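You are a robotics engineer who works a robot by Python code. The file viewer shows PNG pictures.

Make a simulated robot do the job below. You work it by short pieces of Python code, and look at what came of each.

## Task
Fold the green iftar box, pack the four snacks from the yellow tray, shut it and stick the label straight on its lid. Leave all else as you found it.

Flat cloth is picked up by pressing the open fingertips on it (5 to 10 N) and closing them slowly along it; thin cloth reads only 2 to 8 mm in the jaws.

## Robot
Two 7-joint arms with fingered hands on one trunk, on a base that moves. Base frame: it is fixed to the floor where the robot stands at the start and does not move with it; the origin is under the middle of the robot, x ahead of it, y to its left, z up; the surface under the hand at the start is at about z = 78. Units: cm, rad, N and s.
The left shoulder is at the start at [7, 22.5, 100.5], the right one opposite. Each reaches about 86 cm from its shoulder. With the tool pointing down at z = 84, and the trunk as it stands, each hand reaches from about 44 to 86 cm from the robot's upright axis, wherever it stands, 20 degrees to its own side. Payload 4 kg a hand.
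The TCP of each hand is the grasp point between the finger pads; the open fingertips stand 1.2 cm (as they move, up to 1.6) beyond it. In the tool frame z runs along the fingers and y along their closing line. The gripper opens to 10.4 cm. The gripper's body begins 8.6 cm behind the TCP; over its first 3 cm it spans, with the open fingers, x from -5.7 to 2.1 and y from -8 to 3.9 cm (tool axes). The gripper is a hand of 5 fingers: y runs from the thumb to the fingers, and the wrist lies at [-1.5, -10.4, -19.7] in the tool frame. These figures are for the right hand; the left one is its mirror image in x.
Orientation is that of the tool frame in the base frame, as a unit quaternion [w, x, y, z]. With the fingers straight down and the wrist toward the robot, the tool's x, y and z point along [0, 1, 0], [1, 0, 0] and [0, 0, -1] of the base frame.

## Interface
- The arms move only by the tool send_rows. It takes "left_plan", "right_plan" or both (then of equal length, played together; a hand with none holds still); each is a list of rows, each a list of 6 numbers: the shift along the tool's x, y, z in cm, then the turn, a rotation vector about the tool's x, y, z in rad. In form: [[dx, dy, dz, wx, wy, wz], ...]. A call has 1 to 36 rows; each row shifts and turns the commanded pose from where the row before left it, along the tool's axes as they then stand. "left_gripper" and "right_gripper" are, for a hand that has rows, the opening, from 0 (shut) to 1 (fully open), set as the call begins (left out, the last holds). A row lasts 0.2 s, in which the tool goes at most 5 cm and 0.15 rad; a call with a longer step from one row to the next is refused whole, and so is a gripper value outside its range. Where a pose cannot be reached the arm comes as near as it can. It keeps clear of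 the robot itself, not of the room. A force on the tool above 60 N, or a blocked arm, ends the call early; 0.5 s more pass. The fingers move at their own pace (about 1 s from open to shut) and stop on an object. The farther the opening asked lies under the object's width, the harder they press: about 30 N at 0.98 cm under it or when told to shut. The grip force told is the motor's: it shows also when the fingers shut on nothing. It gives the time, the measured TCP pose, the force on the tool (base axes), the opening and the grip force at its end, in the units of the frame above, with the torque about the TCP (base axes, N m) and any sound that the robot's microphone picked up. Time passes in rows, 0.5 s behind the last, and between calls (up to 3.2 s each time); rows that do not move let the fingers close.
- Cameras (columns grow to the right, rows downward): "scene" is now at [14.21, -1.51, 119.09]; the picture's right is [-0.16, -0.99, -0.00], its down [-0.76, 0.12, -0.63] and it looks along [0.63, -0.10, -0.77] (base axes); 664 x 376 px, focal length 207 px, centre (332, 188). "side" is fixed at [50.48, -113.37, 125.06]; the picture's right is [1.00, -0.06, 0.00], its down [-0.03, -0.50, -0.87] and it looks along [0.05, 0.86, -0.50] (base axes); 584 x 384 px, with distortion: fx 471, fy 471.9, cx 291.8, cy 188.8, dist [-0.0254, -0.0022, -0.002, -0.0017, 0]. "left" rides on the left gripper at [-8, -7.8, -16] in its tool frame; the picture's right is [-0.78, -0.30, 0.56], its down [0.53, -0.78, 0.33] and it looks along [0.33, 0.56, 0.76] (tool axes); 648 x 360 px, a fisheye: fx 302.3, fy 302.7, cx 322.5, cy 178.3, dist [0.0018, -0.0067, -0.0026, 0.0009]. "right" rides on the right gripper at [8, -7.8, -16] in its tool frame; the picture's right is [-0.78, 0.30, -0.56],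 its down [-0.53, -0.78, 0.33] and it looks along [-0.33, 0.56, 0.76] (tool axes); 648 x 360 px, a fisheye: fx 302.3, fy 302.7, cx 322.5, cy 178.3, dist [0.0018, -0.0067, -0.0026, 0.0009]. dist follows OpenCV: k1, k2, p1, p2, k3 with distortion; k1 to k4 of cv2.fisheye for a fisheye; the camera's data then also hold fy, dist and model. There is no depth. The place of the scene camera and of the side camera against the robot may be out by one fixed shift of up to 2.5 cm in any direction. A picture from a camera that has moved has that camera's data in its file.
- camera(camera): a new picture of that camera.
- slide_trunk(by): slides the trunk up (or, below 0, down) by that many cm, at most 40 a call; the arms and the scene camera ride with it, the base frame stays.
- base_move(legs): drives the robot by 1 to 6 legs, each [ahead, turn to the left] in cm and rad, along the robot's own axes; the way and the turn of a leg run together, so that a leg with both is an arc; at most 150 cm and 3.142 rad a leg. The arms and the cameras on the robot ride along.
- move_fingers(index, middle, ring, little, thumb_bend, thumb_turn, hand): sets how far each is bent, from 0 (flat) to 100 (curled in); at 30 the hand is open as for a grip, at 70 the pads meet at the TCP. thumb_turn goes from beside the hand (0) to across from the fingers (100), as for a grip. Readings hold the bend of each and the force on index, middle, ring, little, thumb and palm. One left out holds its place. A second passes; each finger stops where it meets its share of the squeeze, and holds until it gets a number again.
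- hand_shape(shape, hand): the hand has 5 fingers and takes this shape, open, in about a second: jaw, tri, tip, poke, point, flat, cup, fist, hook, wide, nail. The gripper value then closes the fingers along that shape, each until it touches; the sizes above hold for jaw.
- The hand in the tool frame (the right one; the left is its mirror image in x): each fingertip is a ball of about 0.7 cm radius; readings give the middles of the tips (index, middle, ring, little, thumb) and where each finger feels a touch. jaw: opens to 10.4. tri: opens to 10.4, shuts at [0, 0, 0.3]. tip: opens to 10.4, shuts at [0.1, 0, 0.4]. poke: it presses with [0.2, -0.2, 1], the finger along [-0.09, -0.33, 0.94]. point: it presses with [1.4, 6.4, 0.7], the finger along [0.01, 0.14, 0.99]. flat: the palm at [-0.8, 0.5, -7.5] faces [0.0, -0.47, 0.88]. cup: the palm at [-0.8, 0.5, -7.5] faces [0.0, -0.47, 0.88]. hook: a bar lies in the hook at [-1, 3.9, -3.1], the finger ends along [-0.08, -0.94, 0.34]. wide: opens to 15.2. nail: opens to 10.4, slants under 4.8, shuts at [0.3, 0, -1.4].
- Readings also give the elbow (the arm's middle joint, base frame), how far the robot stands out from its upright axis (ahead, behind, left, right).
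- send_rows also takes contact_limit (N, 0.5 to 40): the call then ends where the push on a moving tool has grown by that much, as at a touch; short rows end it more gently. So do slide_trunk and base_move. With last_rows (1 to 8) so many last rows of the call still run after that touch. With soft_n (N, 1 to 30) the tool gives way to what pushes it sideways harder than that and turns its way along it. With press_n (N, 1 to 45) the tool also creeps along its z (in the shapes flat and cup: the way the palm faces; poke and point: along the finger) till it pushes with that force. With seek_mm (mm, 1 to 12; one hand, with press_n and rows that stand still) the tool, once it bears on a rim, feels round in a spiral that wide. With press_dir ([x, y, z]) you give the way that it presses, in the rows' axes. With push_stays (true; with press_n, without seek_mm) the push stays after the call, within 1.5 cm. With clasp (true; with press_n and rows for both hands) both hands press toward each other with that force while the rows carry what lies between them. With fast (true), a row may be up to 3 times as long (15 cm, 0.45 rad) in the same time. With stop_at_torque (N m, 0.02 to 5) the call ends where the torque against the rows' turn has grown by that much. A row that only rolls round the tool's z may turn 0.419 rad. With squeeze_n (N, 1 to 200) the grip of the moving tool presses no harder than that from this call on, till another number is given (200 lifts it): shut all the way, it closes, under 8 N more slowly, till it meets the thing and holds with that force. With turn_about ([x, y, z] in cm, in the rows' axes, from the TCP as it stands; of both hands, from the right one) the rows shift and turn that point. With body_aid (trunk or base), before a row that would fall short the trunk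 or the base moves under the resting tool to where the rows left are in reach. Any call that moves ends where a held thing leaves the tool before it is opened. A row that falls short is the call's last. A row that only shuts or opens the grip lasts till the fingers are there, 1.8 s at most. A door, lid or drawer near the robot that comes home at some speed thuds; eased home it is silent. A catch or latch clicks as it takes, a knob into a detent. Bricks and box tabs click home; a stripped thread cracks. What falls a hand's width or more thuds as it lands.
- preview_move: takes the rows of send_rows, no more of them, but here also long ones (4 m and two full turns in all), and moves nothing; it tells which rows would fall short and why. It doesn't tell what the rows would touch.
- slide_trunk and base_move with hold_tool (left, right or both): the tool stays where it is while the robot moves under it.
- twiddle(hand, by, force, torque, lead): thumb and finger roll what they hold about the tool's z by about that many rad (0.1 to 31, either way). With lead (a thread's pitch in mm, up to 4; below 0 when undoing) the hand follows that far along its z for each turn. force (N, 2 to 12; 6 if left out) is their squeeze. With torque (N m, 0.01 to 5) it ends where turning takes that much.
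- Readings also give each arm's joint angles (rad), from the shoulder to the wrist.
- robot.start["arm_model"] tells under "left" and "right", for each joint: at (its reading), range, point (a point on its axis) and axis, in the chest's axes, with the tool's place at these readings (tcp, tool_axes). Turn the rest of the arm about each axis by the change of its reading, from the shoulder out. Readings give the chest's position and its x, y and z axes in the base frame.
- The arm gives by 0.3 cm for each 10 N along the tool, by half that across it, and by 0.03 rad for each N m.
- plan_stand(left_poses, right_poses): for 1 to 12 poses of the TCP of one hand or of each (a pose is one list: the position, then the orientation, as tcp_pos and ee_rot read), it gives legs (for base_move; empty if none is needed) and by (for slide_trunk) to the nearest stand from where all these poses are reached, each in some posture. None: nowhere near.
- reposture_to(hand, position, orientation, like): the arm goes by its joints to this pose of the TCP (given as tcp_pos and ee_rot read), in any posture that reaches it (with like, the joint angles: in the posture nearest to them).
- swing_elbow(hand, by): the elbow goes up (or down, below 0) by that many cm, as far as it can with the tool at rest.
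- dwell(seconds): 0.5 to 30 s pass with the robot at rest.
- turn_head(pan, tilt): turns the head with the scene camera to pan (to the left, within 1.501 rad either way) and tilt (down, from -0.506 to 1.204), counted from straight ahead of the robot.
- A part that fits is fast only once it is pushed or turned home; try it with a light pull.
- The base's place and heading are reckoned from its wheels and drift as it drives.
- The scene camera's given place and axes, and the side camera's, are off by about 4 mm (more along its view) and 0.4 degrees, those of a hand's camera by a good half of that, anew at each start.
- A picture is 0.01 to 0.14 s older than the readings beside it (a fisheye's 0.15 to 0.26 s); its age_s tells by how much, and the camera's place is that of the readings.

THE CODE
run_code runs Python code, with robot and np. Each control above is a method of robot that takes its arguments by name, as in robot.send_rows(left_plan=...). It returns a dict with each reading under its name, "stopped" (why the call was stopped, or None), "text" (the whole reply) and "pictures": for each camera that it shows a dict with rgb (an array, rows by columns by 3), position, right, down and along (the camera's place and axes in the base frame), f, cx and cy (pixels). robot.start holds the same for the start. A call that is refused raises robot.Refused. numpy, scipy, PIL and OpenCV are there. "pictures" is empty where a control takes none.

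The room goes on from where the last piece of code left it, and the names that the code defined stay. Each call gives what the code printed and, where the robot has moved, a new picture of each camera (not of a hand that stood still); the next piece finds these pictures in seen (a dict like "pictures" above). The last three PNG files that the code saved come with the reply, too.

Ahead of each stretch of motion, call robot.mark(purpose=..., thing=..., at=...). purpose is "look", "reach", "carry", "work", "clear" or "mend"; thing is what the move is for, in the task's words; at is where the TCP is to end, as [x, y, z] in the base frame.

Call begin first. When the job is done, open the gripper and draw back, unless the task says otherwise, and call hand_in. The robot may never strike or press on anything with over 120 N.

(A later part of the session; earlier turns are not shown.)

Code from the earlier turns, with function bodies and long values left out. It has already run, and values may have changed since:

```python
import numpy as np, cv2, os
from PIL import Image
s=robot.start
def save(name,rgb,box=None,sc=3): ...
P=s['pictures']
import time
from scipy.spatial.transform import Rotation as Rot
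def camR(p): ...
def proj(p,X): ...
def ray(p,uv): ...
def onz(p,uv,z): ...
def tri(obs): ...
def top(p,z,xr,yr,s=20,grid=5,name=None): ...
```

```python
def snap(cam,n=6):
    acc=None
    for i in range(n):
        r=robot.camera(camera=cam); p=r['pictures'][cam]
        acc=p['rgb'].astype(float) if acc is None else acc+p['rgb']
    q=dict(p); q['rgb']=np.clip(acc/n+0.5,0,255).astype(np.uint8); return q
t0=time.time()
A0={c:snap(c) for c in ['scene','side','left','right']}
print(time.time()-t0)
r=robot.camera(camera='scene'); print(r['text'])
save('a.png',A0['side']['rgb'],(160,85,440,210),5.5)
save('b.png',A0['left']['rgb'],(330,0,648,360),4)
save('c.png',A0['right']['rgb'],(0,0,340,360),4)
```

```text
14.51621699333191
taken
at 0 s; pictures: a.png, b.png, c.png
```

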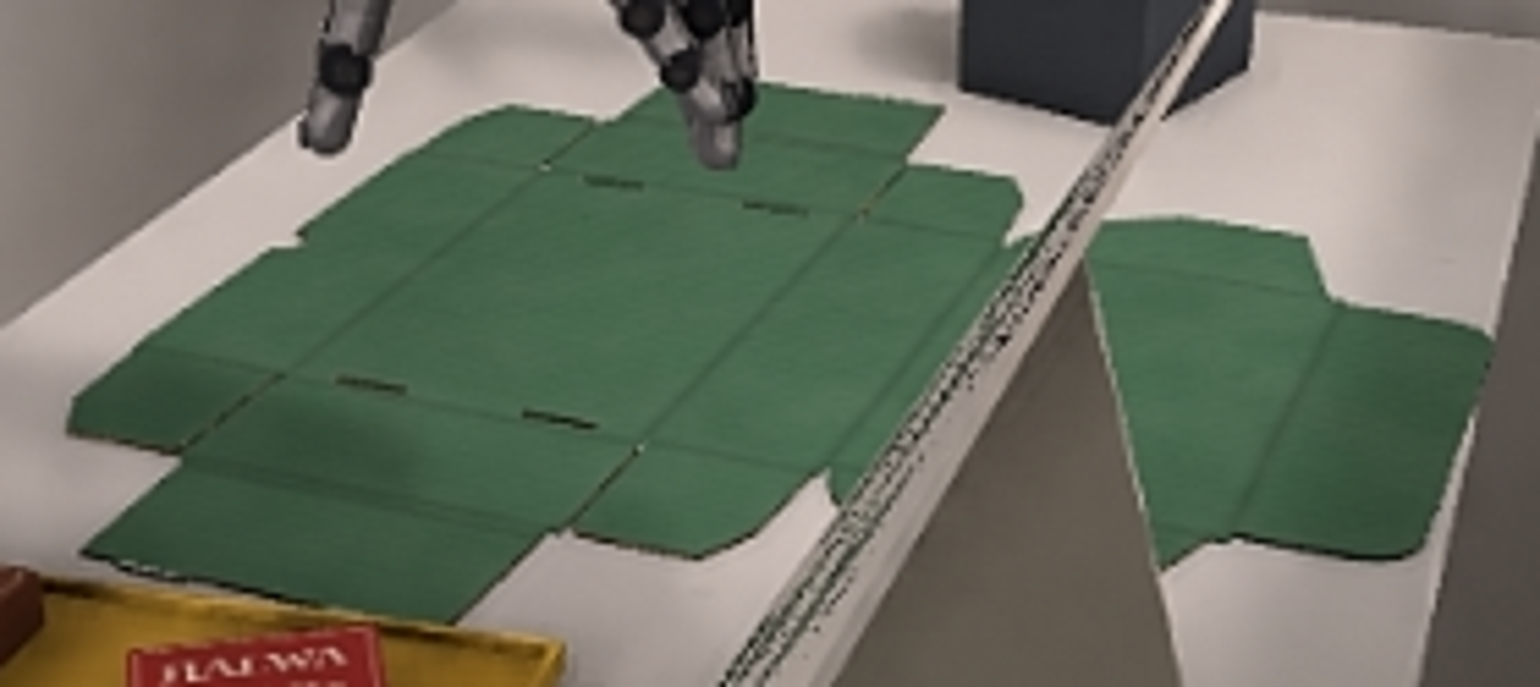

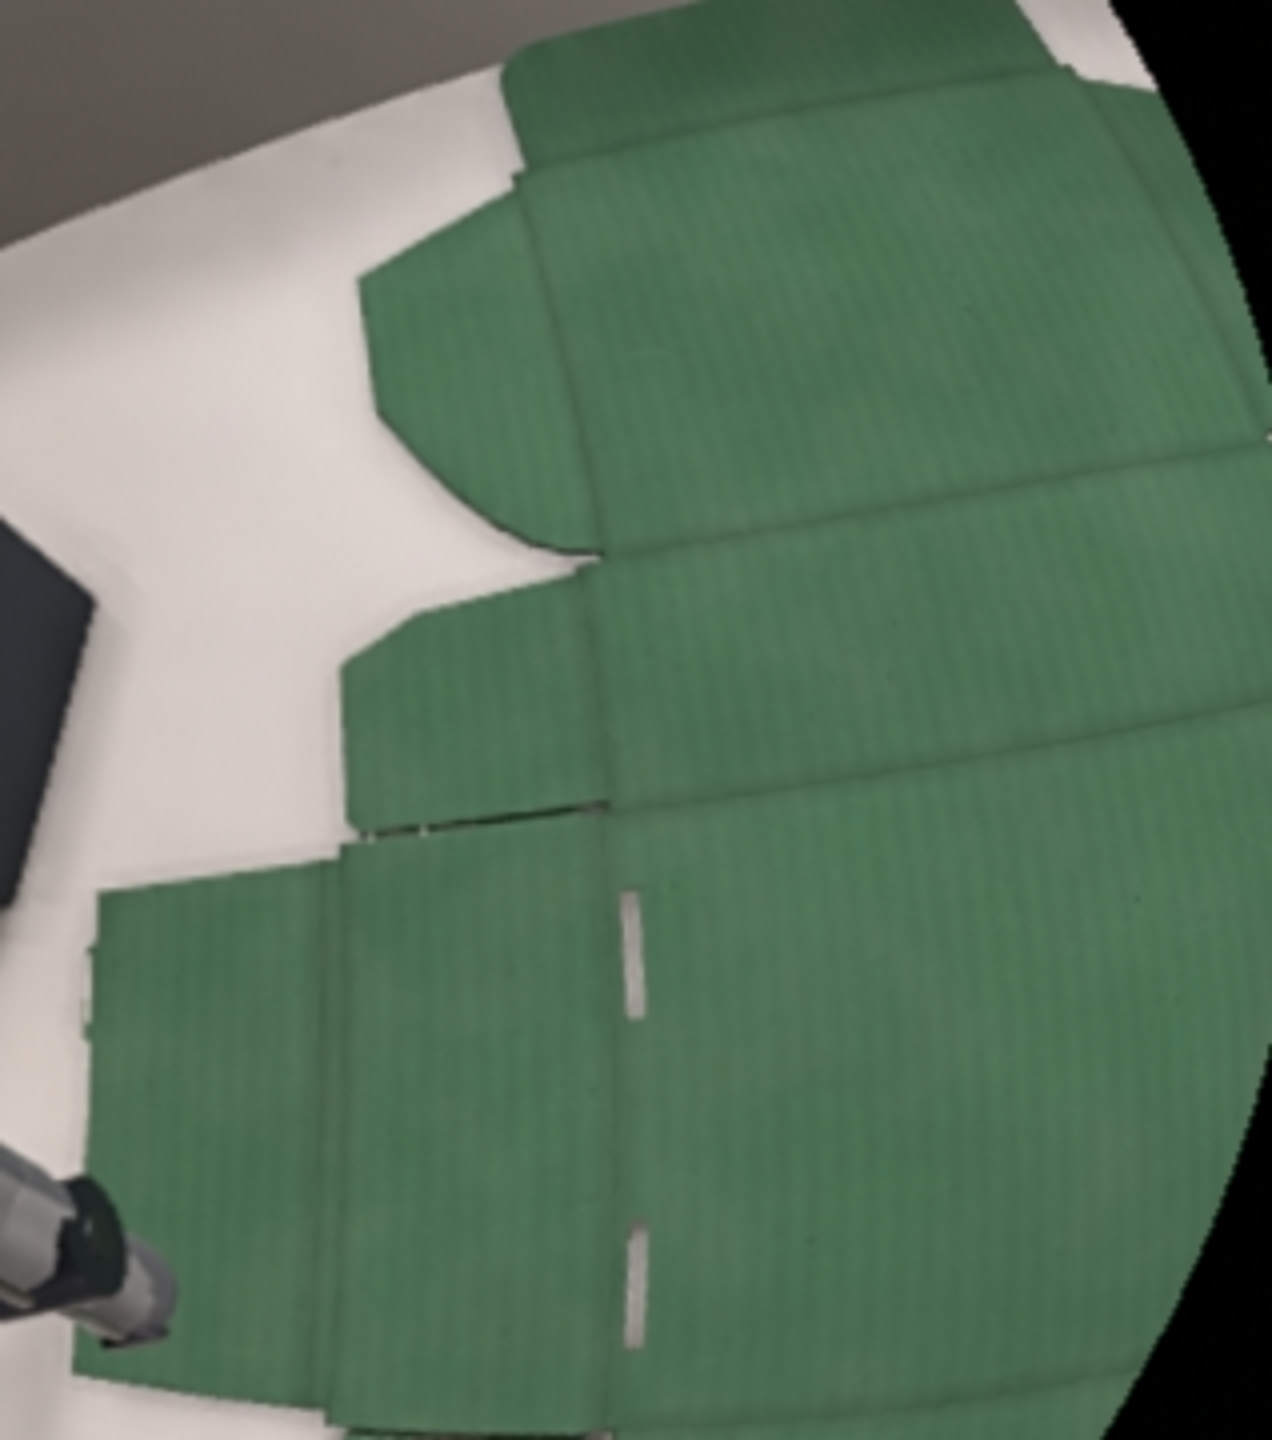

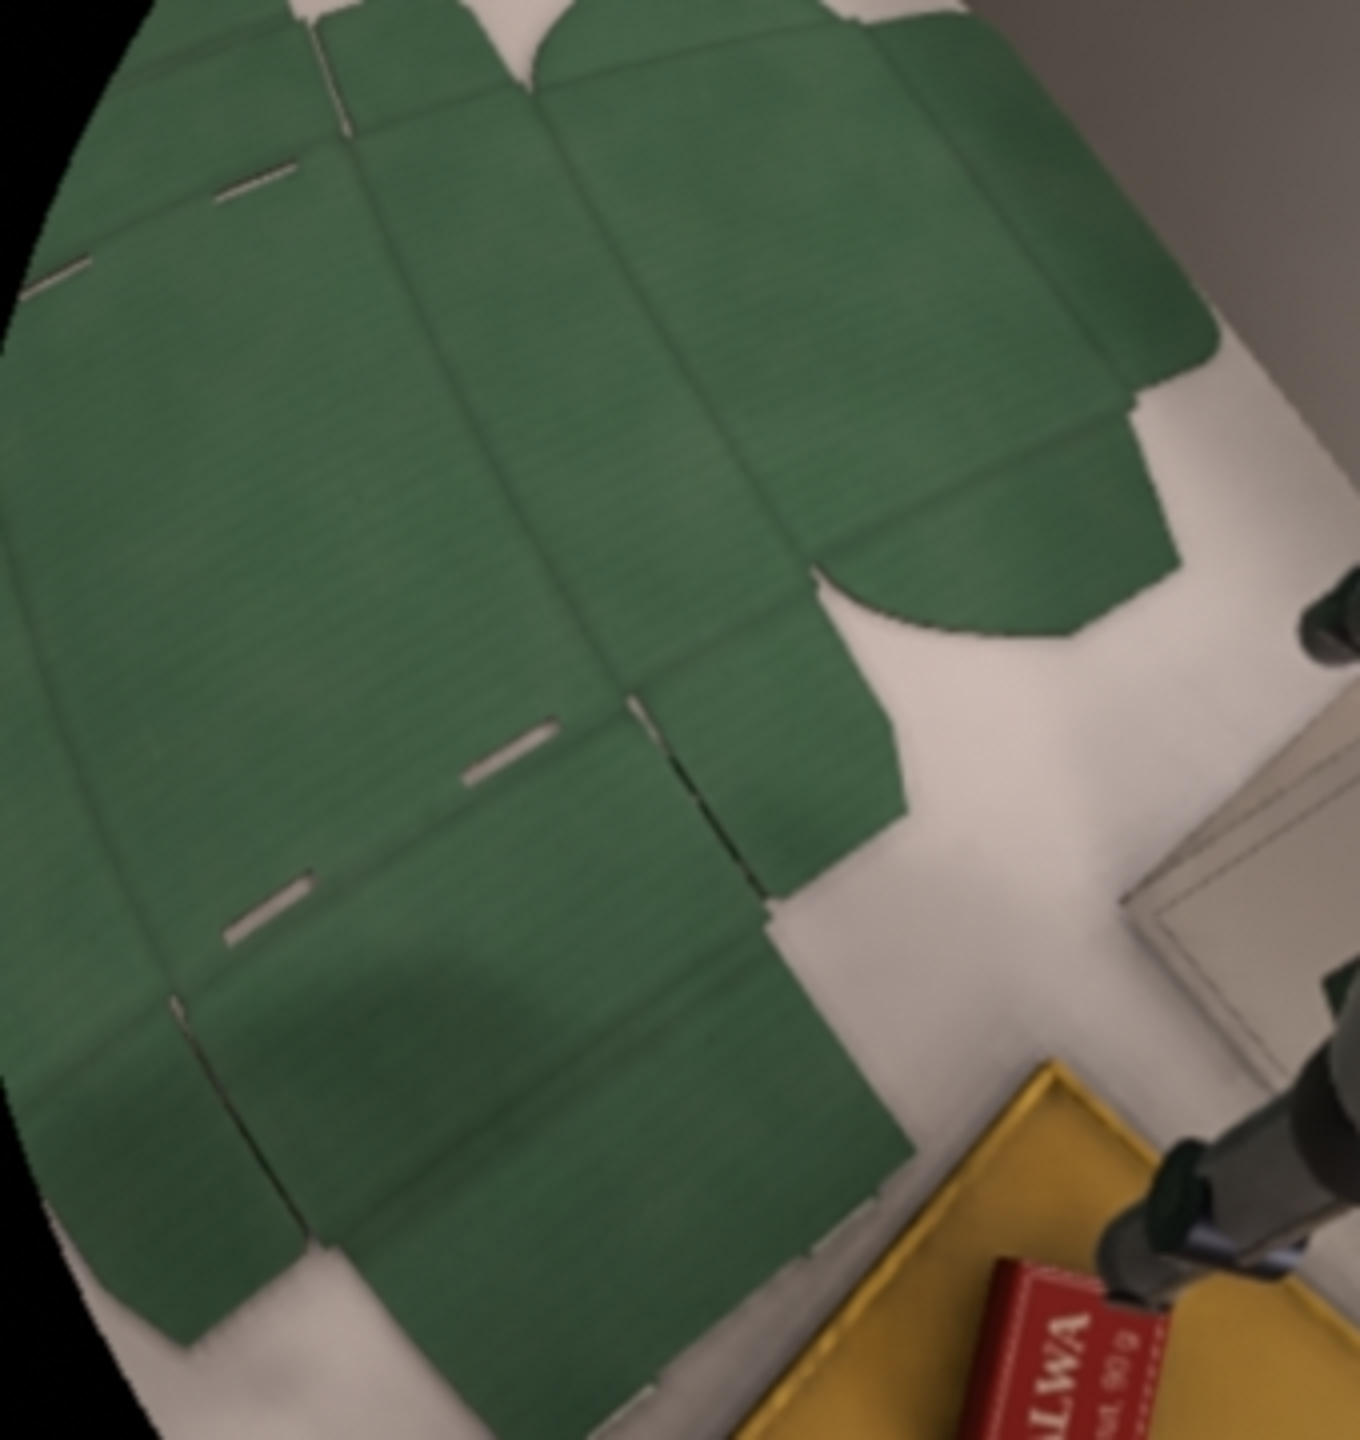

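```python
from scipy.optimize import least_squares
OL=dict(sLb=(633,955),sLf=(636,1286),cBL=(608,806),cFL=(606,1433),iLb=(99,892),iLf=(73,1372),oLb=(341,847),oLf=(326,1423),eBLa=(341,665),eBLb=(415,612),fLa=(359,277),fLb=(376,413),lFL=(513,176),lFR=(1072,67),hL=(603,555),hR=(1268,438))
OR=dict(sLb=(256,183),cBL=(350,136),cBR=(630,697),cFR=(174,998),sRb=(511,751),sRf=(269,910),iRb=(917,1152),oRb=(773,912),oRf=(325,1248),eBRa=(907,811),eBRb=(890,722),eFRa=(187,1349),eFRb=(105,1293),fRa=(1182,565),fRb=(1072,635),lFR=(1138,403),lFL=(858,18),hL=(531,93),hR=(813,567),oLb=(304,19))
OS=dict(sLf=(614,183),sLb=(776,208),sRf=(372,385),sRb=(560,420),cFL=(545,167),cBL=(862,214),cFR=(282,375),cBR=(640,447),iLb=(945,107),oLb=(907,163),iRf=(80,553),eFRa=(67,433),eFRb=(74,400),eBRa=(700,557),eBRb=(757,535),eBLa=(1017,179),eFLa=(510,105),fLa=(1307,237),fLb=(1180,216),nL=(297,236),nR=(272,250))
OC=dict(sLb=(540,397),sLf=(483,502),sRb=(958,480),sRf=(939,603),cBL=(553,352),cFL=(443,557),cBR=(975,432),cFR=(943,674),iLb=(318,315),iLf=(186,483),iRb=(1274,496),iRf=(1299,742),eFLa=(261,606),eFRa=(1104,820),eFRb=(1040,833),eBLa=(478,277),eBLb=(520,271),eBRa=(1114,391),eBRb=(1067,365),fLa=(581,162),fLb=(552,207),fRa=(1088,242),fRb=(1084,293),nL=(614,735),nR=(662,747),hL=(607,277),hR=(978,344))
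obs={'left':{k:(330+v[0]/4,v[1]/4) for k,v in OL.items()},'right':{k:(v[0]/4,v[1]/4) for k,v in OR.items()},'side':{k:(160+v[0]/5.5,85+v[1]/5.5) for k,v in OS.items()},'scene':{k:(200+v[0]/5,80+v[1]/5) for k,v in OC.items()}}
cams=['left','right','side','scene']
names=[n for n in sorted(set(sum([list(o) for o in obs.values()],[]))) if sum(n in obs[c] for c in cams)>=2]
def adj(p,d):
    q=dict(p); R=camR(p); R2=Rot.from_rotvec(d[3:]).as_matrix()@R
    q['right'],q['down'],q['along']=R2; q['position']=np.array(p['position'])+d[:3]; return q
X0=np.array([onz(A0[[c for c in cams if n in obs[c]][0]],obs[[c for c in cams if n in obs[c]][0]][n],78) for n in names])
def res(x):
    r=[];X=x[24:].reshape(-1,3)
    for i,c in enumerate(cams):
        d=x[6*i:6*i+6]; q=adj(A0[c],d)
        for j,n in enumerate(names):
            if n in obs[c]: r+=list((proj(q,X[j])[0]-obs[c][n])/0.5)
        r+=list(d[:3]/(0.2 if i<2 else 1.5))+list(d[3:]/(0.004 if i<2 else 0.007))
    zb=[X[j,2] for j,n in enumerate(names) if n[0] in 'sc']
    r+=list((np.array(zb)-np.mean(zb))/0.03)
    return np.array(r)
sol=least_squares(res,np.r_[np.zeros(24),X0.ravel()])
print(np.sqrt(np.mean(sol.fun**2)))
for i,c in enumerate(cams): print(c,sol.x[6*i:6*i+6].round(4))
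XB=dict(zip(names,sol.x[24:].reshape(-1,3)))
C=np.mean([XB[k] for k in ['cBL','cBR','cFL','cFR']],0)
v=(XB['cBL']+XB['cFL']+XB['sLb']+XB['sLf']-XB['cBR']-XB['cFR']-XB['sRb']-XB['sRf']); yaw=np.arctan2(v[1],v[0])-np.pi/2
print(C,np.degrees(yaw))
Rb=Rot.from_euler('z',yaw).as_matrix()
for n in names: print(n,(Rb.T@(XB[n]-C)).round(2),[c for c in cams if n in obs[c]])
```

```text
0.5097926770266532
left [ 0.1447 -0.0381 -0.1291 -0.0006 -0.0019  0.0026]
right [-0.1524  0.0569  0.1482 -0.0015  0.0024 -0.006 ]
side [-0.11    0.0812 -0.3208  0.0072  0.0069  0.0013]
scene [ 5.4720e-01 -1.1377e+00 -7.5030e-01  1.1000e-03  1.0000e-02 -2.2000e-03]
[ 49.75443274 -11.06726374  78.63840215] -25.362990390171152
cBL [ 8.03 11.99  0.  ] ['left', 'right', 'side', 'scene']
cBR [  7.94 -12.03  -0.  ] ['right', 'side', 'scene']
cFL [-8.   12.14 -0.  ] ['left', 'side', 'scene']
cFR [ -7.97 -12.1    0.  ] ['right', 'side', 'scene']
eBLa [13.34 19.29 -0.03] ['left', 'side', 'scene']
eBLb [14.58 16.9   0.  ] ['left', 'scene']
eBRa [ 13.24 -19.18   0.03] ['right', 'side', 'scene']
eBRb [ 14.49 -16.66  -0.04] ['right', 'side', 'scene']
eFLa [-13.24  19.17   0.02] ['side', 'scene']
eFRa [-13.26 -19.34  -0.08] ['right', 'side', 'scene']
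eFRb [-14.55 -16.95  -0.05] ['right', 'side', 'scene']
fLa [27.51 17.32  0.11] ['left', 'side', 'scene']
fLb [21.66 17.39  0.15] ['left', 'side', 'scene']
fRa [ 27.33 -17.33   0.12] ['right', 'scene']
fRb [ 21.71 -17.38   0.07] ['right', 'scene']
hL [15.19 11.12  0.07] ['left', 'right', 'scene']
hR [ 15.16 -11.26   0.07] ['left', 'right', 'scene']
iLb [ 7.24 27.18 -0.03] ['left', 'side', 'scene']
iLf [-7.220e+00  2.718e+01 -2.000e-02] ['left', 'scene']
iRb [  7.13 -27.07   0.19] ['right', 'scene']
iRf [-7.290e+00 -2.714e+01 -1.000e-02] ['side', 'scene']
lFL [30.46 11.14 -0.06] ['left', 'right']
lFR [ 30.11 -11.09   0.28] ['left', 'right']
nL [-14.98   1.03  -0.23] ['side', 'scene']
nR [-15.01  -1.14  -0.07] ['side', 'scene']
oLb [ 7.87 19.52 -0.07] ['left', 'right', 'side']
sLb [ 4.090e+00  1.157e+01 -1.000e-02] ['left', 'right', 'side', 'scene']
sLf [-4.22 11.61 -0.  ] ['left', 'side', 'scene']
sRb [  4.13 -11.56   0.  ] ['right', 'side', 'scene']
sRf [ -4.2  -11.61   0.  ] ['right', 'side', 'scene']
at 0 s; pictures: none, as the robot has not moved
```

```python
K0={c:adj(A0[c],sol.x[6*i:6*i+6]) for i,c in enumerate(cams)}
DADJ={c:sol.x[6*i:6*i+6].copy() for i,c in enumerate(cams)}
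def tile(name,items,cols=2,size=700):
    ims=[]
    for rgb,box in items:
        im=Image.fromarray(rgb).crop(box); sc=size/max(im.size); ims.append(im.resize((int(im.width*sc),int(im.height*sc)),Image.BICUBIC))
    rows=(len(ims)+cols-1)//cols; W=Image.new('RGB',(cols*size,rows*size))
    for i,im in enumerate(ims): W.paste(im,((i%cols)*size,(i//cols)*size))
    W.save(name)
tile('a.png',[(A0['left']['rgb'],(300,275,390,355)),(A0['left']['rgb'],(235,115,335,225)),(A0['right']['rgb'],(265,260,345,340)),(A0['right']['rgb'],(318,115,408,205))])
tile('b.png',[(A0['side']['rgb'],(195,30,315,125)),(A0['side']['rgb'],(320,50,400,115)),(A0['scene']['rgb'],(205,85,285,145)),(A0['left']['rgb'],(235,115,365,235))])
top(K0['scene'],78.5,(-10,100),(-95,50),s=10,grid=10,name='c.png')
```

```text
at 0 s; pictures: a.png, b.png, c.png
```

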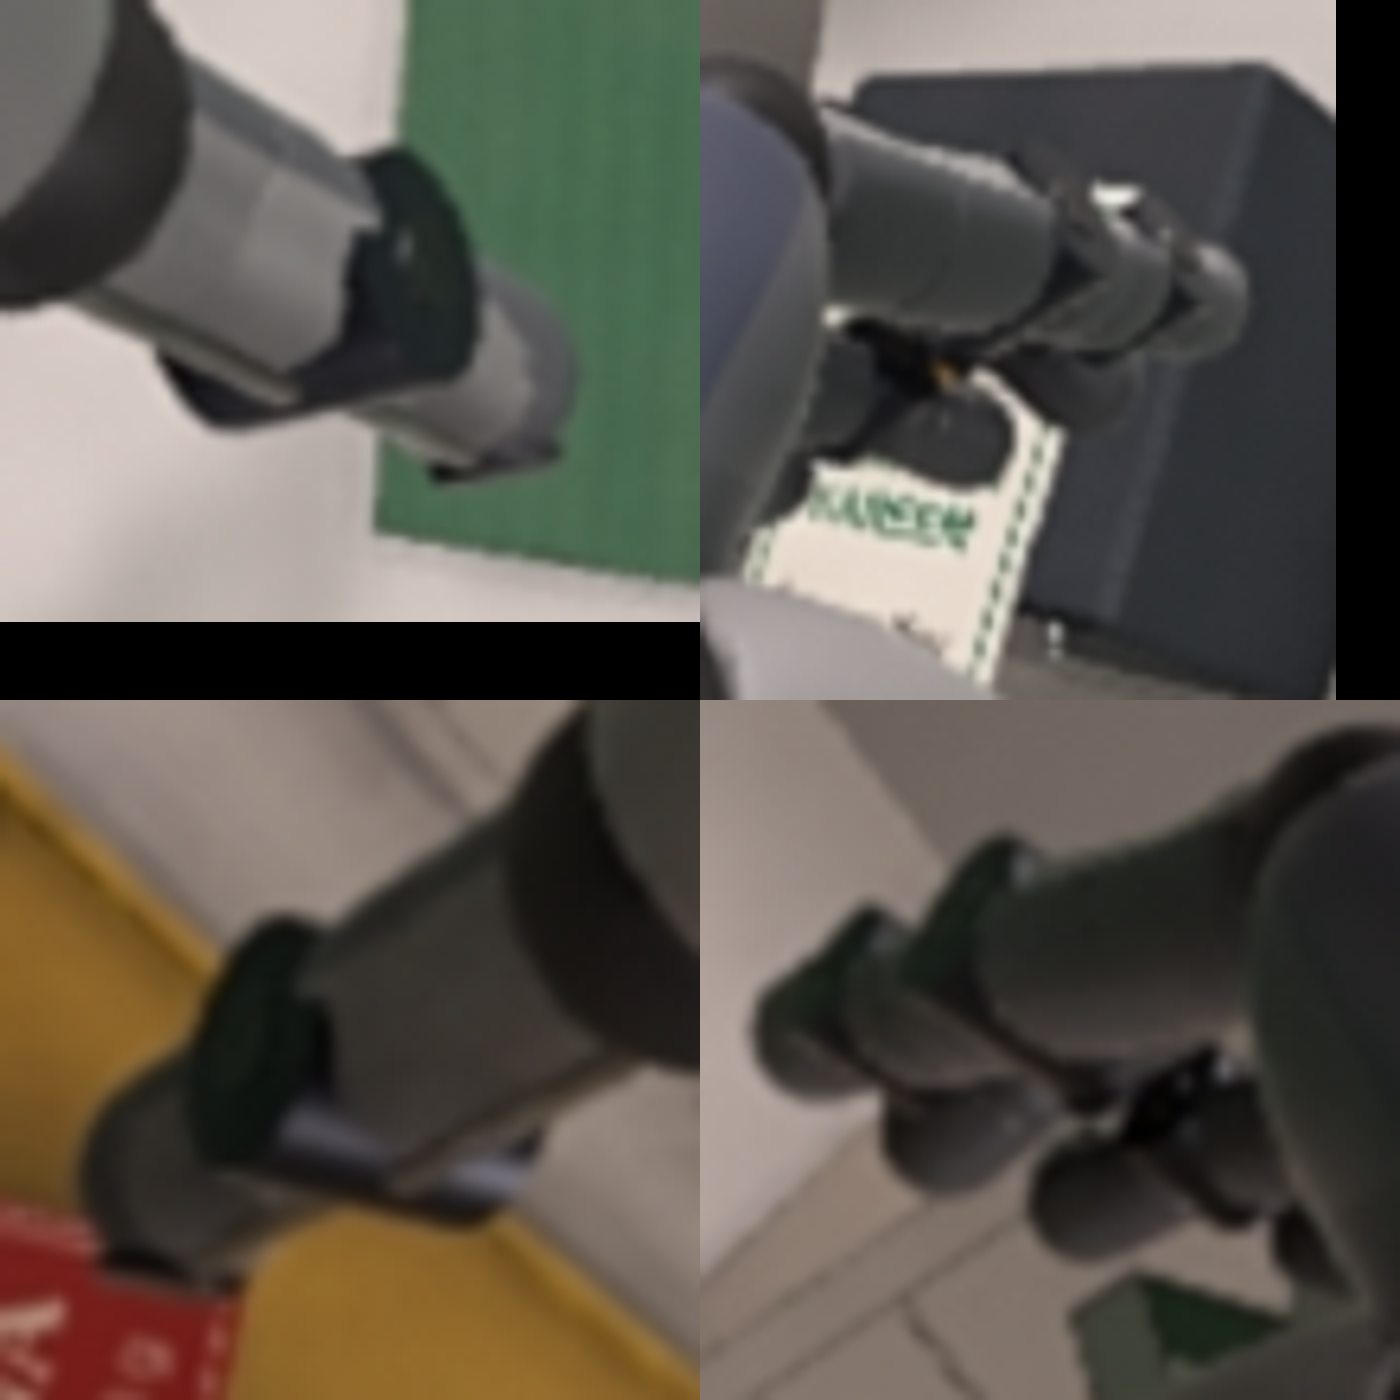

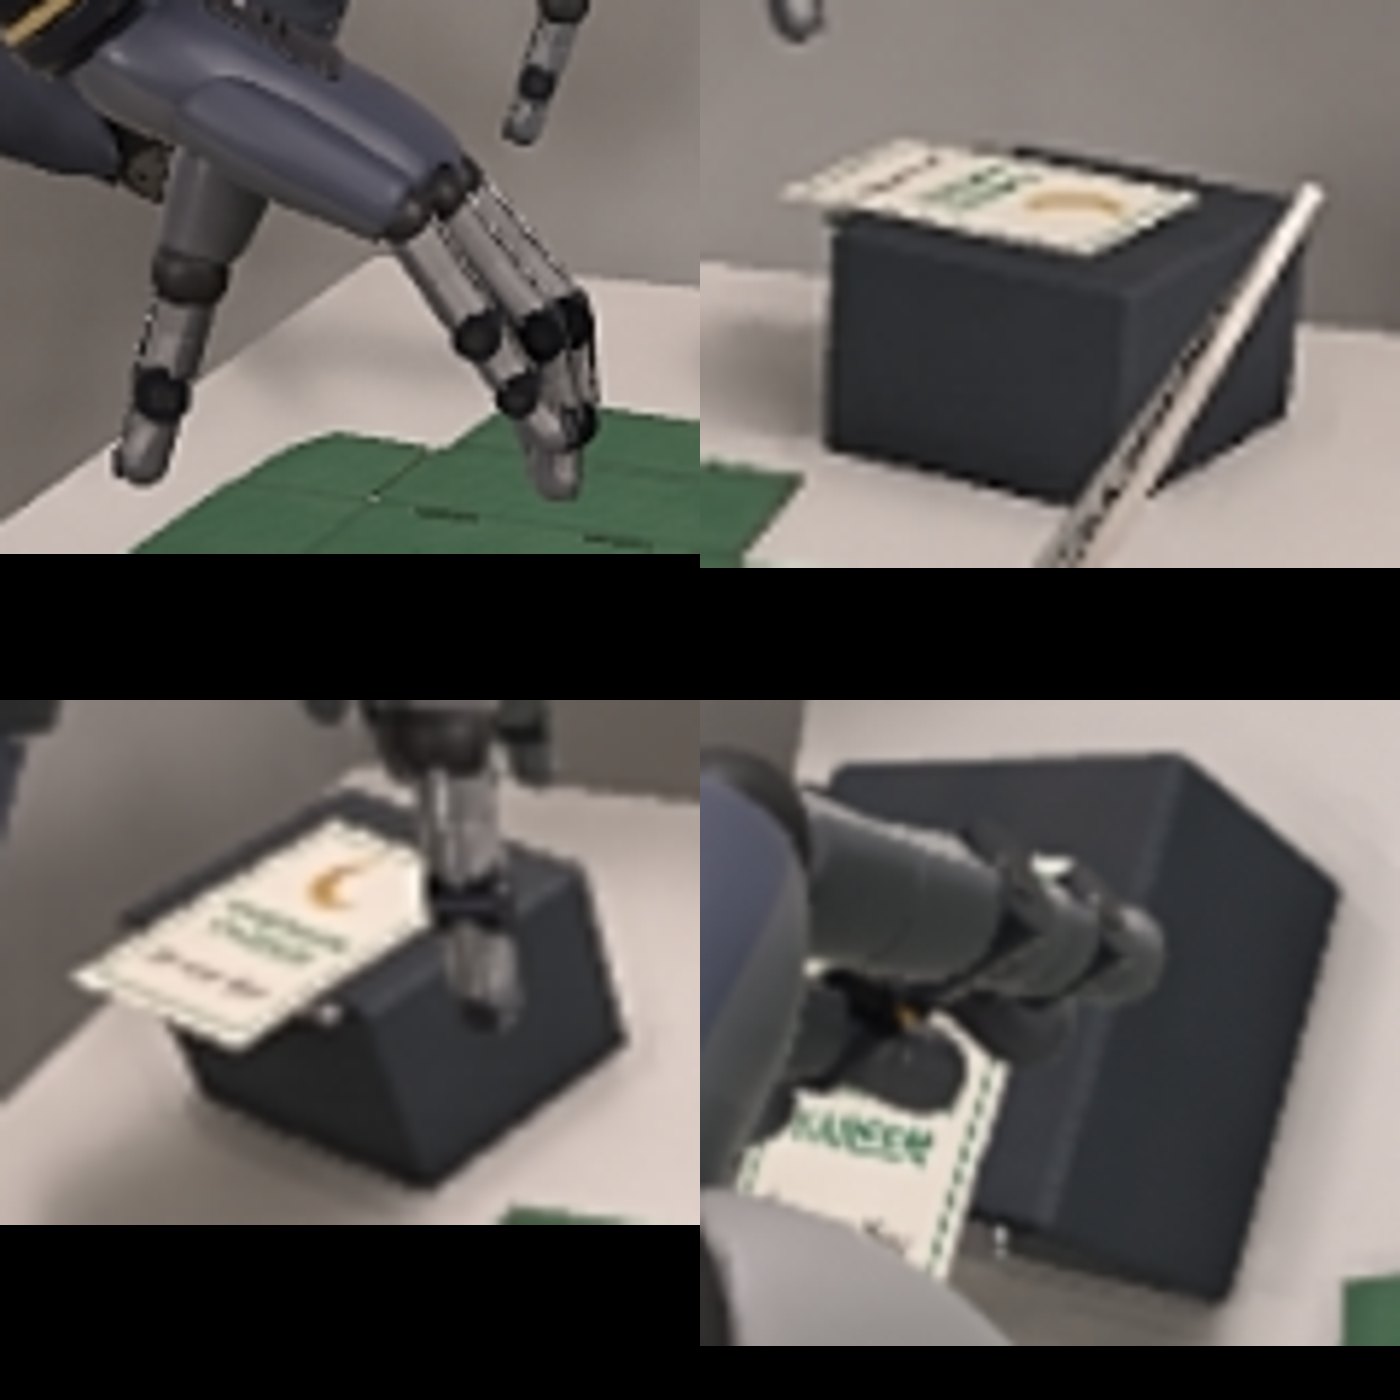

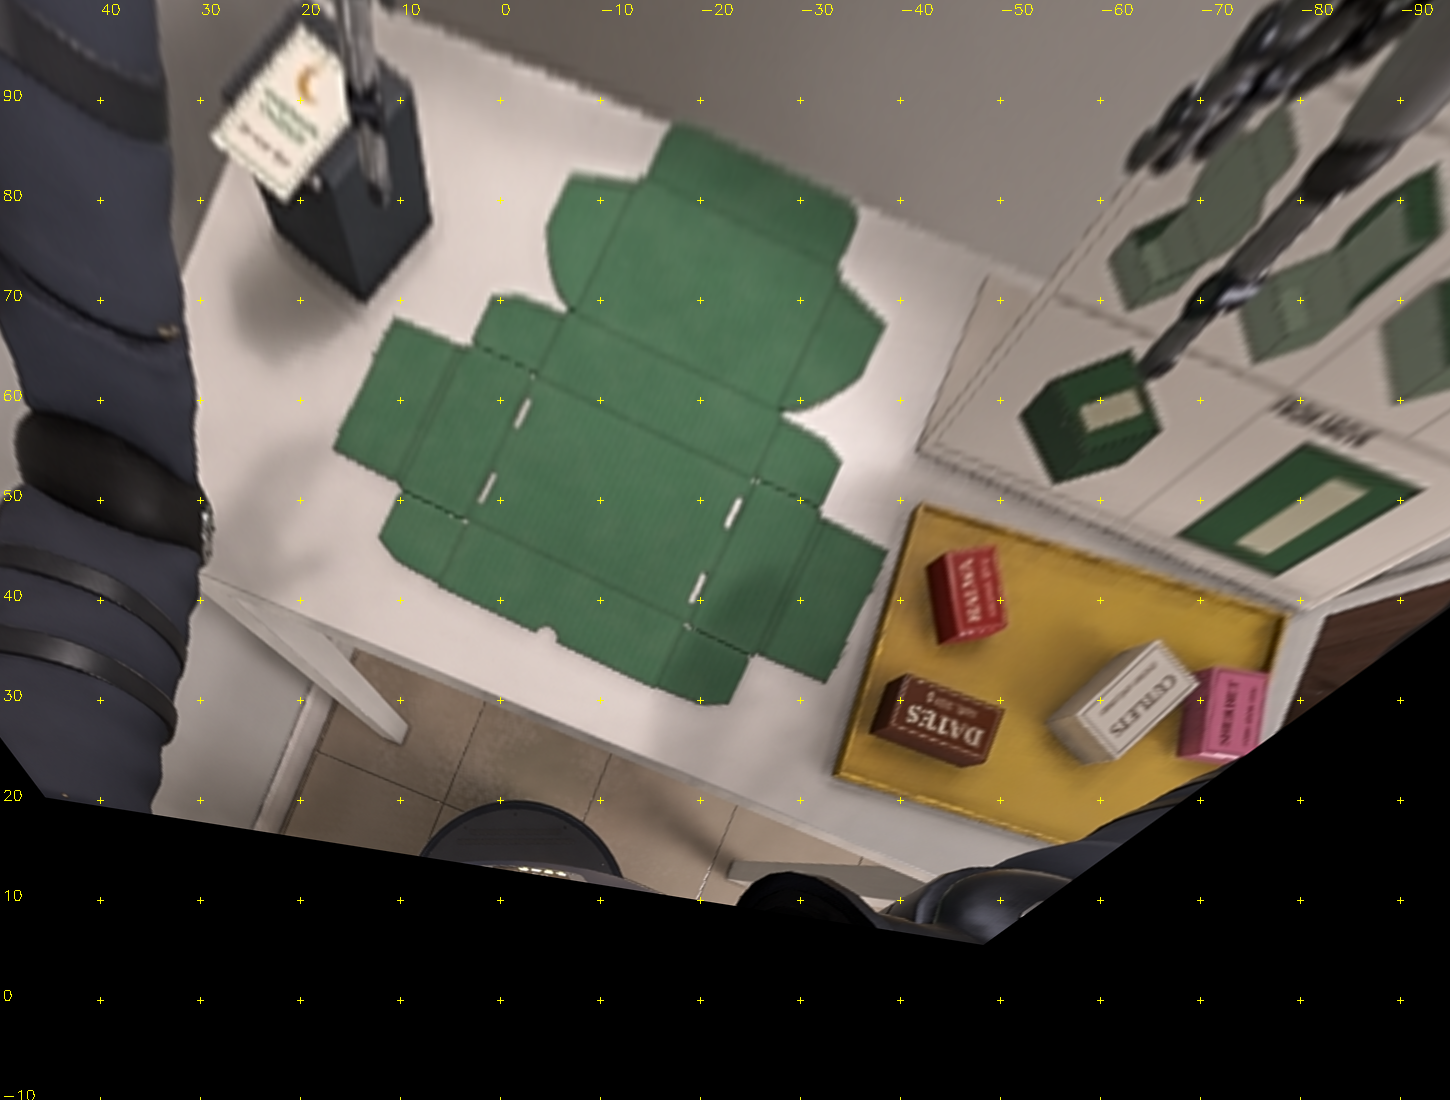

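```python
AM=robot.start['arm_model']
def rotm(a,t):
    a=np.asarray(a,float); a=a/np.linalg.norm(a); K=np.array([[0,-a[2],a[1]],[a[2],0,-a[0]],[-a[1],a[0],0]])
    return np.eye(3)+np.sin(t)*K+(1-np.cos(t))*K@K
def fk(h,q):
    m=AM[h]; R=np.eye(3); t=np.zeros(3); pts=[];ax=[]
    for i in range(7):
        p=np.array(m['point'][i]); a=np.array(m['axis'][i]); pts.append(R@p+t); ax.append(R@a)
        Ri=rotm(a,q[i]-m['at'][i]); t=t+R@(p-Ri@p); R=R@Ri
    return R@np.array(m['tcp'])+t, R@np.array(m['tool_axes']).T, np.array(pts), np.array(ax)
for h in ['left','right']:
    p,R,pts,ax=fk(h,AM[h]['at']); print(h,p,np.linalg.norm(np.diff(pts,axis=0),axis=1).round(1), (R.T@(pts[5]-p)).round(1),(R.T@(pts[6]-p)).round(1))
C0=np.array([C[0],C[1],78.4]); YAW0=yaw
def tob(X,C_=None,y_=None):
    C_=C0 if C_ is None else C_; y_=YAW0 if y_ is None else y_
    return (np.array(X)-C_)@rotm([0,0,1],y_)
sc=K0['scene']; sd=K0['side']
for n,(p,uv,z) in dict(tabFL=(sc,(167,224),78.4),tabF2=(sc,(400,282),78.4),tabF3=(sc,(580,326),78.4),tabBL=(sd,(442,93),78.4),tabB2=(sd,(415,230),78.4),tabFLs=(sd,(258,75),78.4),
   wallL1=(sc,(168,376),0),wallL2=(sc,(213,275),0),wallLs=(sd,(500,280),0),wallLs2=(sd,(415,262),0),wallB=(sd,(500,380),0),
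   boardBL=(sc,(446,152),78.4),boardBR=(sc,(619,176),78.4),trayBL=(sc,(456,166),79.8),trayFL=(sc,(490,272),79.8),trayBR=(sc,(614,179),79.8)).items():
    X=onz(p,uv,z); print(n,X.round(1),tob(X).round(1))
X,e=tri([(sc,(485,26.5)),(sd,(389.5,71.5)),(K0['right'],(490,79))]); print('boardTL',X,e,tob(X))
print('robot in box',tob([0,0,78.4]))
```

```text
left [60.69  6.53 -6.18] [ 7.   9.9 23.2 10.1 21.1  5.5] [  1.5 -10.4 -19.7] [  1.5  -7.1 -15.3]
right [ 47.76 -38.    -4.39] [ 7.   9.9 23.2 10.1 21.1  5.5] [ -1.5 -10.4 -19.7] [ -1.5  -7.1 -15.3]
tabFL [43.  30.1 78.4] [-23.8  34.3   0. ]
tabF2 [ 23.3 -16.1  78.4] [-21.7 -15.9   0. ]
tabF3 [ 12.5 -42.1  78.4] [-20.4 -44.    0. ]
tabBL [101.9  18.8  78.4] [34.4 49.3  0. ]
tabB2 [ 74.5 -49.5  78.4] [ 38.8 -24.1   0. ]
tabFLs [47.2 39.6 78.4] [-24.1  44.7   0. ]
wallL1 [19.8 68.5  0. ] [-61.2  59.  -78.4]
wallL2 [60. 58.  0.] [-20.3  66.8 -78.4]
wallLs [139.6  22.9   0. ] [ 66.7  69.2 -78.4]
wallLs2 [109.  36.   0.] [ 33.4  67.9 -78.4]
wallB [119.8 -22.3   0. ] [ 68.1  19.9 -78.4]
boardBL [ 55.1 -42.   78.4] [ 18.1 -25.7   0. ]
boardBR [ 39.  -81.1  78.4] [ 20.3 -67.8   0. ]
trayBL [ 48.1 -40.5  79.8] [ 11.1 -27.3   1.4]
trayFL [ 22.1 -32.2  79.8] [-15.9 -30.9   1.4]
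trayBR [ 37.5 -76.1  79.8] [ 16.8 -64.    1.4]
boardTL [ 67.96274215 -46.92566542 104.76061863] [0.08, 0.06, 0.05] [ 31.81325172 -24.60253073  26.36061863]
robot in box [-49.69939047 -11.31187388   0.        ]
at 0 s; pictures: none, as the robot has not moved
```

```python
def q2R(q): return Rot.from_quat([q[1],q[2],q[3],q[0]]).as_matrix()
def R2q(R): x=Rot.from_matrix(R).as_quat(); return [x[3],x[0],x[1],x[2]]
s=robot.start; Rt=q2R(s['right_ee_rot']); pt=np.array(s['right_tcp_pos'])
for n,(px,xt) in dict(litM=((410,215),-4.4),litP=((478,335),-4.4),litD=((515,395),-4.4),ringM=((447,185),-2.8),ringP=((540,330),-2.8),ringD=((565,425),-2.8),midM=((465,170),-1.1),midP=((575,315),-1.1),midD=((580,430),-1.1),ringT=((560,475),-2.8),thC=((225,165),0),thM=((192,278),0),thI=((160,395),0),thT=((141,460),0),nail=((116,468),0),flange=((70,40),-1.5)).items():
    uv=(195+px[0]/5.833,30+px[1]/5.833); d=Rt.T@ray(sd,uv); o=Rt.T@(sd['position']-pt); X=o+d*(xt-o[0])/d[0]; print(n,X.round(1))
R0=np.array([[0,1,0],[1,0,0],[0,0,-1.]])
def ori(psi=0,phi=0,rho=0):
    # box frame; psi yaw of tool y, phi: fingers pitched forward, rho: roll about the forward axis (>0: top of the hand to the right)
    return rotm([0,0,1],np.radians(psi))@rotm([1,0,0],np.radians(rho))@rotm([0,1,0],-np.radians(phi))@R0
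def ik(h,p,R,q0,it=60,w=0.0):
    q=np.array(q0,float); rg=np.array(AM[h]['range'])
    for _ in range(it):
        pp,RR,pts,ax=fk(h,q); e=np.r_[p-pp,20*Rot.from_matrix(R@RR.T).as_rotvec()]
        if np.linalg.norm(e)<0.02: break
        J=np.vstack([np.cross(ax,pp-pts).T,20*ax.T]); act=np.ones(7)
        for k in range(2):
            Ja=J*act; dq=Ja.T@np.linalg.solve(Ja@Ja.T+4*np.eye(6),e)
            act=act*~(((q<=rg[:,0]+1e-3)&(dq<0))|((q>=rg[:,1]-1e-3)&(dq>0)))
        m=np.abs(dq).max(); dq*=min(1,0.3/max(m,1e-9)); q=np.clip(q+dq,rg[:,0],rg[:,1])
    return q,np.linalg.norm(e)
def best(h,pb,Rb_,stand,n=10,seed=0):
    # stand: U,V,heading (box frame), chest height over table
    Rc=rotm([0,0,1],np.radians(stand[2])); oc=np.array([stand[0],stand[1],stand[3]])
    p=Rc.T@(np.array(pb)-oc); R=Rc.T@Rb_; rg=np.array(AM[h]['range']); rs=np.random.RandomState(seed); out=None
    for i in range(n):
        q0=np.array([0.7,0.7,-0.4,1.6,0.9,-1.2,0.5])+rs.randn(7)*(0.5 if i else 0)
        q,e=ik(h,p,R,np.clip(q0,rg[:,0],rg[:,1]))
        if e<0.1:
            mg=np.minimum(q-rg[:,0],rg[:,1]-q).min()
            if out is None or mg>out[0]: out=(mg,q,Rc@fk(h,q)[2][3]+oc)
    return out
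keys=[('Lfront','left',(-13,6,1),ori(-15,20)),('Lside','left',(0,25,1),ori(-90,20)),('Lroll','left',(0,12,3),ori(-90,0)),('Lflap','left',(24,15,1),ori(-90,20)),('Lear','left',(11,17,1),ori(-90,20)),('Lfar','left',(27,13,1),ori(0,0)),
('Rhold','right',(0,-3,1),ori(45,15)),('Rside','right',(0,-25,1),ori(90,20)),('Rroll','right',(0,-12,3),ori(90,0)),('Rsn','right',(0,-60,2),ori(0,0)),('Rpack','right',(0,5,2),ori(0,0))]
for st in [(-49.7,-11.3,25.4,22),(-49.7,-11.3,25.4,40),(-49.7,-11.3,0,22),(-49.7,-11.3,0,32),(-49.7,-11.3,0,42),(-49.7,-11.3,8,36)]:
    print(st)
    for n,h,p,R in keys:
        o=best(h,p,R,st,n=6); print('  ',n,None if o is None else (round(o[0],2),o[1].round(1).tolist(),o[2].round(0).tolist()))
```

```text
litM [-4.4  2.2 -8.4]
litP [-4.4  3.9 -5.2]
litD [-4.4  4.8 -3.5]
ringM [-2.8  3.2 -8.8]
ringP [-2.8  5.6 -4.8]
ringD [-2.8  6.3 -2.1]
midM [-1.1  3.7 -8.7]
midP [-1.1  6.6 -4.6]
midD [-1.1  6.8 -1.3]
ringT [-2.8  6.1 -0.6]
thC [ 0.  -2.8 -8.6]
thM [ 0.  -4.  -5.5]
thI [ 0.  -5.1 -2.2]
thT [ 0.  -5.8 -0.2]
nail [ 0.  -6.5 -0. ]
flange [ -1.5  -6.5 -12.4]
(-49.7, -11.3, 25.4, 22)
   Lfront (np.float64(0.05), [0.3, 0.1, -0.5, 2.5, 0.3, -1.6, 0.1], [-45.0, 18.0, -9.0])
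   Lside (np.float64(0.26), [1.4, 0.3, -1.2, 0.6, 2.2, -1.7, -1.7], [-28.0, 33.0, 16.0])
   Lroll (np.float64(0.53), [1.4, 0.3, -1.3, 1.2, 1.9, -1.5, -1.1], [-27.0, 33.0, 18.0])
   Lflap None
   Lear None
   Lfar None
   Rhold (np.float64(0.15), [0.4, 0.4, -0.3, 2.4, 0.4, -1.6, 0.3], [-17.0, -34.0, -6.0])
   Rside (np.float64(0.52), [-0.2, 0.9, 0.5, 2.0, 1.9, -1.4, -0.9], [-24.0, -54.0, 3.0])
   Rroll (np.float64(0.43), [1.2, 1.2, -1.1, 2.1, 1.7, -1.1, -0.3], [-10.0, -51.0, 19.0])
   Rsn (np.float64(0.41), [-0.6, 0.8, 1.4, 1.9, 1.1, -1.6, -0.1], [-35.0, -56.0, 3.0])
   Rpack (np.float64(0.1), [1.4, 0.4, -1.4, 1.9, 0.8, -1.9, 1.8], [-1.0, -26.0, 18.0])
(-49.7, -11.3, 25.4, 40)
   Lfront (np.float64(0.37), [0.0, 0.4, -0.7, 2.1, 0.1, -0.9, 0.2], [-56.0, 24.0, 9.0])
   Lside None
   Lroll (np.float64(0.64), [1.2, 0.2, -1.5, 1.0, 1.9, -1.2, -1.4], [-28.0, 30.0, 29.0])
   Lflap None
   Lear None
   Lfar None
   Rhold (np.float64(0.43), [0.8, 0.9, -1.5, 2.1, 0.0, -0.9, 1.3], [-9.0, -45.0, 25.0])
   Rside (np.float64(0.78), [0.1, 1.4, -0.8, 1.7, -0.5, 0.7, 1.3], [-18.0, -57.0, 35.0])
   Rroll (np.float64(0.58), [0.3, 0.9, -0.5, 1.9, 1.3, -1.1, -0.6], [-15.0, -49.0, 21.0])
   Rsn (np.float64(0.58), [0.9, 2.0, -1.9, 1.7, 0.1, -0.0, 1.7], [-29.0, -61.0, 46.0])
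   Rpack (np.float64(0.31), [1.0, 0.4, -1.4, 1.8, 0.4, -1.7, 1.7], [-6.0, -27.0, 23.0])
(-49.7, -11.3, 0, 22)
   Lfront None
   Lside (np.float64(0.34), [0.8, 1.1, -0.6, 1.3, 2.2, -1.7, -1.4], [-29.0, 40.0, 12.0])
   Lroll (np.float64(0.63), [1.3, 1.0, -1.1, 1.7, 2.0, -1.4, -1.0], [-25.0, 38.0, 17.0])
   Lflap None
   Lear (np.float64(0.48), [1.3, 0.8, -1.3, 0.9, 2.4, -1.5, -1.6], [-19.0, 33.0, 17.0])
   Lfar (np.float64(0.82), [1.3, 0.4, -0.9, 0.9, 0.8, -1.2, 0.4], [-13.0, 23.0, 15.0])
   Rhold (np.float64(0.53), [0.9, 0.3, -1.0, 2.0, 0.6, -1.3, 0.5], [-17.0, -42.0, 3.0])
   Rside (np.float64(0.74), [1.1, 0.9, -1.1, 1.7, 2.1, -1.1, -1.1], [-24.0, -59.0, 13.0])
   Rroll (np.float64(0.73), [1.3, 0.5, -1.2, 1.7, 1.6, -1.3, -0.5], [-14.0, -48.0, 14.0])
   Rsn (np.float64(0.7), [0.0, 1.4, 0.1, 1.8, 1.3, -1.1, 0.2], [-41.0, -66.0, 16.0])
   Rpack (np.float64(0.27), [1.5, -0.1, -1.6, 1.5, 0.9, -1.6, 1.6], [-10.0, -28.0, 21.0])
(-49.7, -11.3, 0, 32)
   Lfront None
   Lside (np.float64(0.28), [0.6, 0.9, -0.3, 1.1, 1.9, -1.7, -1.6], [-29.0, 36.0, 15.0])
   Lroll (np.float64(0.87), [1.2, 1.0, -1.4, 1.6, 2.0, -1.1, -1.1], [-25.0, 38.0, 26.0])
   Lflap None
   Lear (np.float64(0.49), [1.1, 0.7, -1.1, 0.7, 2.2, -1.5, -1.7], [-18.0, 30.0, 22.0])
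   Lfar (np.float64(0.77), [1.1, 0.4, -0.9, 0.8, 0.7, -1.0, 0.3], [-14.0, 22.0, 20.0])
   Rhold (np.float64(0.63), [0.6, 0.3, -1.0, 1.9, 0.4, -1.1, 0.4], [-23.0, -41.0, 6.0])
   Rside (np.float64(0.71), [1.0, 0.9, -1.2, 1.6, 2.2, -1.0, -1.3], [-24.0, -58.0, 20.0])
   Rroll (np.float64(0.87), [1.2, 0.5, -1.3, 1.6, 1.6, -1.1, -0.6], [-15.0, -48.0, 21.0])
   Rsn (np.float64(0.75), [-0.1, 1.3, -0.0, 1.8, 1.2, -0.9, 0.3], [-41.0, -66.0, 23.0])
   Rpack (np.float64(0.27), [1.3, -0.1, -1.6, 1.5, 0.7, -1.6, 1.6], [-11.0, -28.0, 24.0])
(-49.7, -11.3, 0, 42)
   Lfront (np.float64(0.21), [-0.5, 0.5, -0.3, 2.3, -0.1, -0.7, 0.5], [-55.0, 28.0, 16.0])
   Lside (np.float64(0.34), [0.6, 0.8, -0.4, 0.9, 1.8, -1.7, -1.8], [-28.0, 33.0, 22.0])
   Lroll (np.float64(0.93), [0.9, 0.9, -1.2, 1.5, 1.8, -1.1, -1.2], [-25.0, 37.0, 30.0])
   Lflap None
   Lear None
   Lfar (np.float64(0.46), [1.0, 0.2, -0.7, 0.5, 0.6, -0.8, 0.2], [-14.0, 17.0, 27.0])
   Rhold (np.float64(0.78), [0.8, 0.4, -1.5, 1.7, 0.3, -0.7, 0.8], [-19.0, -44.0, 21.0])
   Rside (np.float64(0.74), [0.5, 0.6, -0.6, 1.4, 1.7, -1.3, -1.4], [-28.0, -51.0, 18.0])
   Rroll (np.float64(0.89), [1.1, 0.5, -1.4, 1.5, 1.5, -0.9, -0.7], [-16.0, -47.0, 27.0])
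   Rsn (np.float64(0.9), [-0.0, 1.1, -0.2, 1.6, 1.0, -0.8, 0.2], [-41.0, -63.0, 27.0])
   Rpack (np.float64(0.25), [1.1, -0.1, -1.7, 1.3, 0.5, -1.4, 1.6], [-14.0, -27.0, 27.0])
(-49.7, -11.3, 8, 36)
   Lfront (np.float64(0.1), [-0.4, -0.2, -0.0, 2.4, 0.3, -1.1, -0.6], [-57.0, 4.0, 6.0])
   Lside (np.float64(0.48), [1.0, 0.8, -1.1, 0.9, 2.2, -1.5, -1.8], [-28.0, 37.0, 23.0])
   Lroll (np.float64(0.84), [1.2, 0.8, -1.4, 1.5, 1.9, -1.2, -1.2], [-26.0, 37.0, 27.0])
   Lflap None
   Lear None
   Lfar None
   Rhold (np.float64(0.57), [0.7, 0.5, -1.1, 1.9, 0.3, -1.0, 0.7], [-19.0, -44.0, 13.0])
   Rside (np.float64(0.77), [0.3, 0.8, -0.4, 1.6, 1.8, -1.2, -1.2], [-27.0, -54.0, 14.0])
   Rroll (np.float64(0.78), [1.1, 0.7, -1.3, 1.7, 1.5, -1.0, -0.6], [-14.0, -49.0, 24.0])
   Rsn (np.float64(0.74), [1.2, 1.7, -1.7, 1.8, 1.2, -0.5, 0.5], [-37.0, -66.0, 37.0])
   Rpack (np.float64(0.41), [1.2, 0.0, -1.6, 1.5, 0.6, -1.6, 1.7], [-9.0, -27.0, 24.0])
at 0 s; pictures: none, as the robot has not moved
```

```python
robot.mark(purpose='reach',thing='green iftar box',at=[57.6,-20.2,106.2])
r=robot.slide_trunk(by=12)
r=robot.base_move(legs=[[0,-0.441]])
print(r['text']); LAST=r
```

```text
t: 4.0
left_tcp_pos: [57.67, -20.25, 106.29]
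left_ee_rot: [0.0, 0.846, 0.533, 0.0]
left_force: [0.4, -0.1, -0.2]
left_ft_torque: [0.0, -0.01, 0.0]
left_gripper_width: 10.39
left_finger_force: 0.0
left_shape: jaw
left_bend: [30.0, 30.0, 30.0, 30.0, 30.0, 97.0]
left_finger forces: [0.0, 0.0, 0.0, 0.0, 0.1, 0.0]
left_fingertips: [[-0.56, 5.77, 0.38], [1.04, 5.92, 0.43], [2.82, 6.07, -0.05], [4.31, 5.69, -1.99], [-0.04, -5.87, 0.18]]
left_joint angles: [1.222, 0.105, -0.583, 1.593, 0.424, -2.009, 0.653]
left_elbow: [45.66, 5.67, 103.01]
right_tcp_pos: [26.67, -54.89, 108.15]
right_ee_rot: [0.0, 0.846, 0.533, 0.0]
right_force: [-0.5, -0.3, 0.7]
right_ft_torque: [0.0, 0.02, 0.04]
right_gripper_width: 10.35
right_finger_force: 0.1
right_shape: jaw
right_bend: [30.0, 30.0, 30.0, 30.0, 30.0, 97.0]
right_finger forces: [0.0, 0.0, 0.0, 0.0, 0.0, 0.0]
right_fingertips: [[0.53, 5.74, 0.31], [-1.05, 5.91, 0.44], [-2.85, 5.94, 0.01], [-4.33, 5.7, -2.04], [0.0, -5.83, 0.23]]
right_joint angles: [0.979, 1.196, -0.302, 1.998, 1.267, -1.763, 0.517]
right_elbow: [-5.99, -55.7, 106.59]
trunk travel left (down, up): [-62.0, 32.0]
robot x, y, heading: [0.12, 0.12, -0.444]
stands out: [68.3, 27.0, 31.6, 60.8]
chest position: [-0.05, -0.01, 112.42]
chest axes: [[0.9026, -0.4305, 0.0], [0.4305, 0.9026, 0.0006], [-0.0002, -0.0005, 1.0]]
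head pan, tilt: [-0.161, 0.883]
at 4 s; pictures: scene, right, left, side
```

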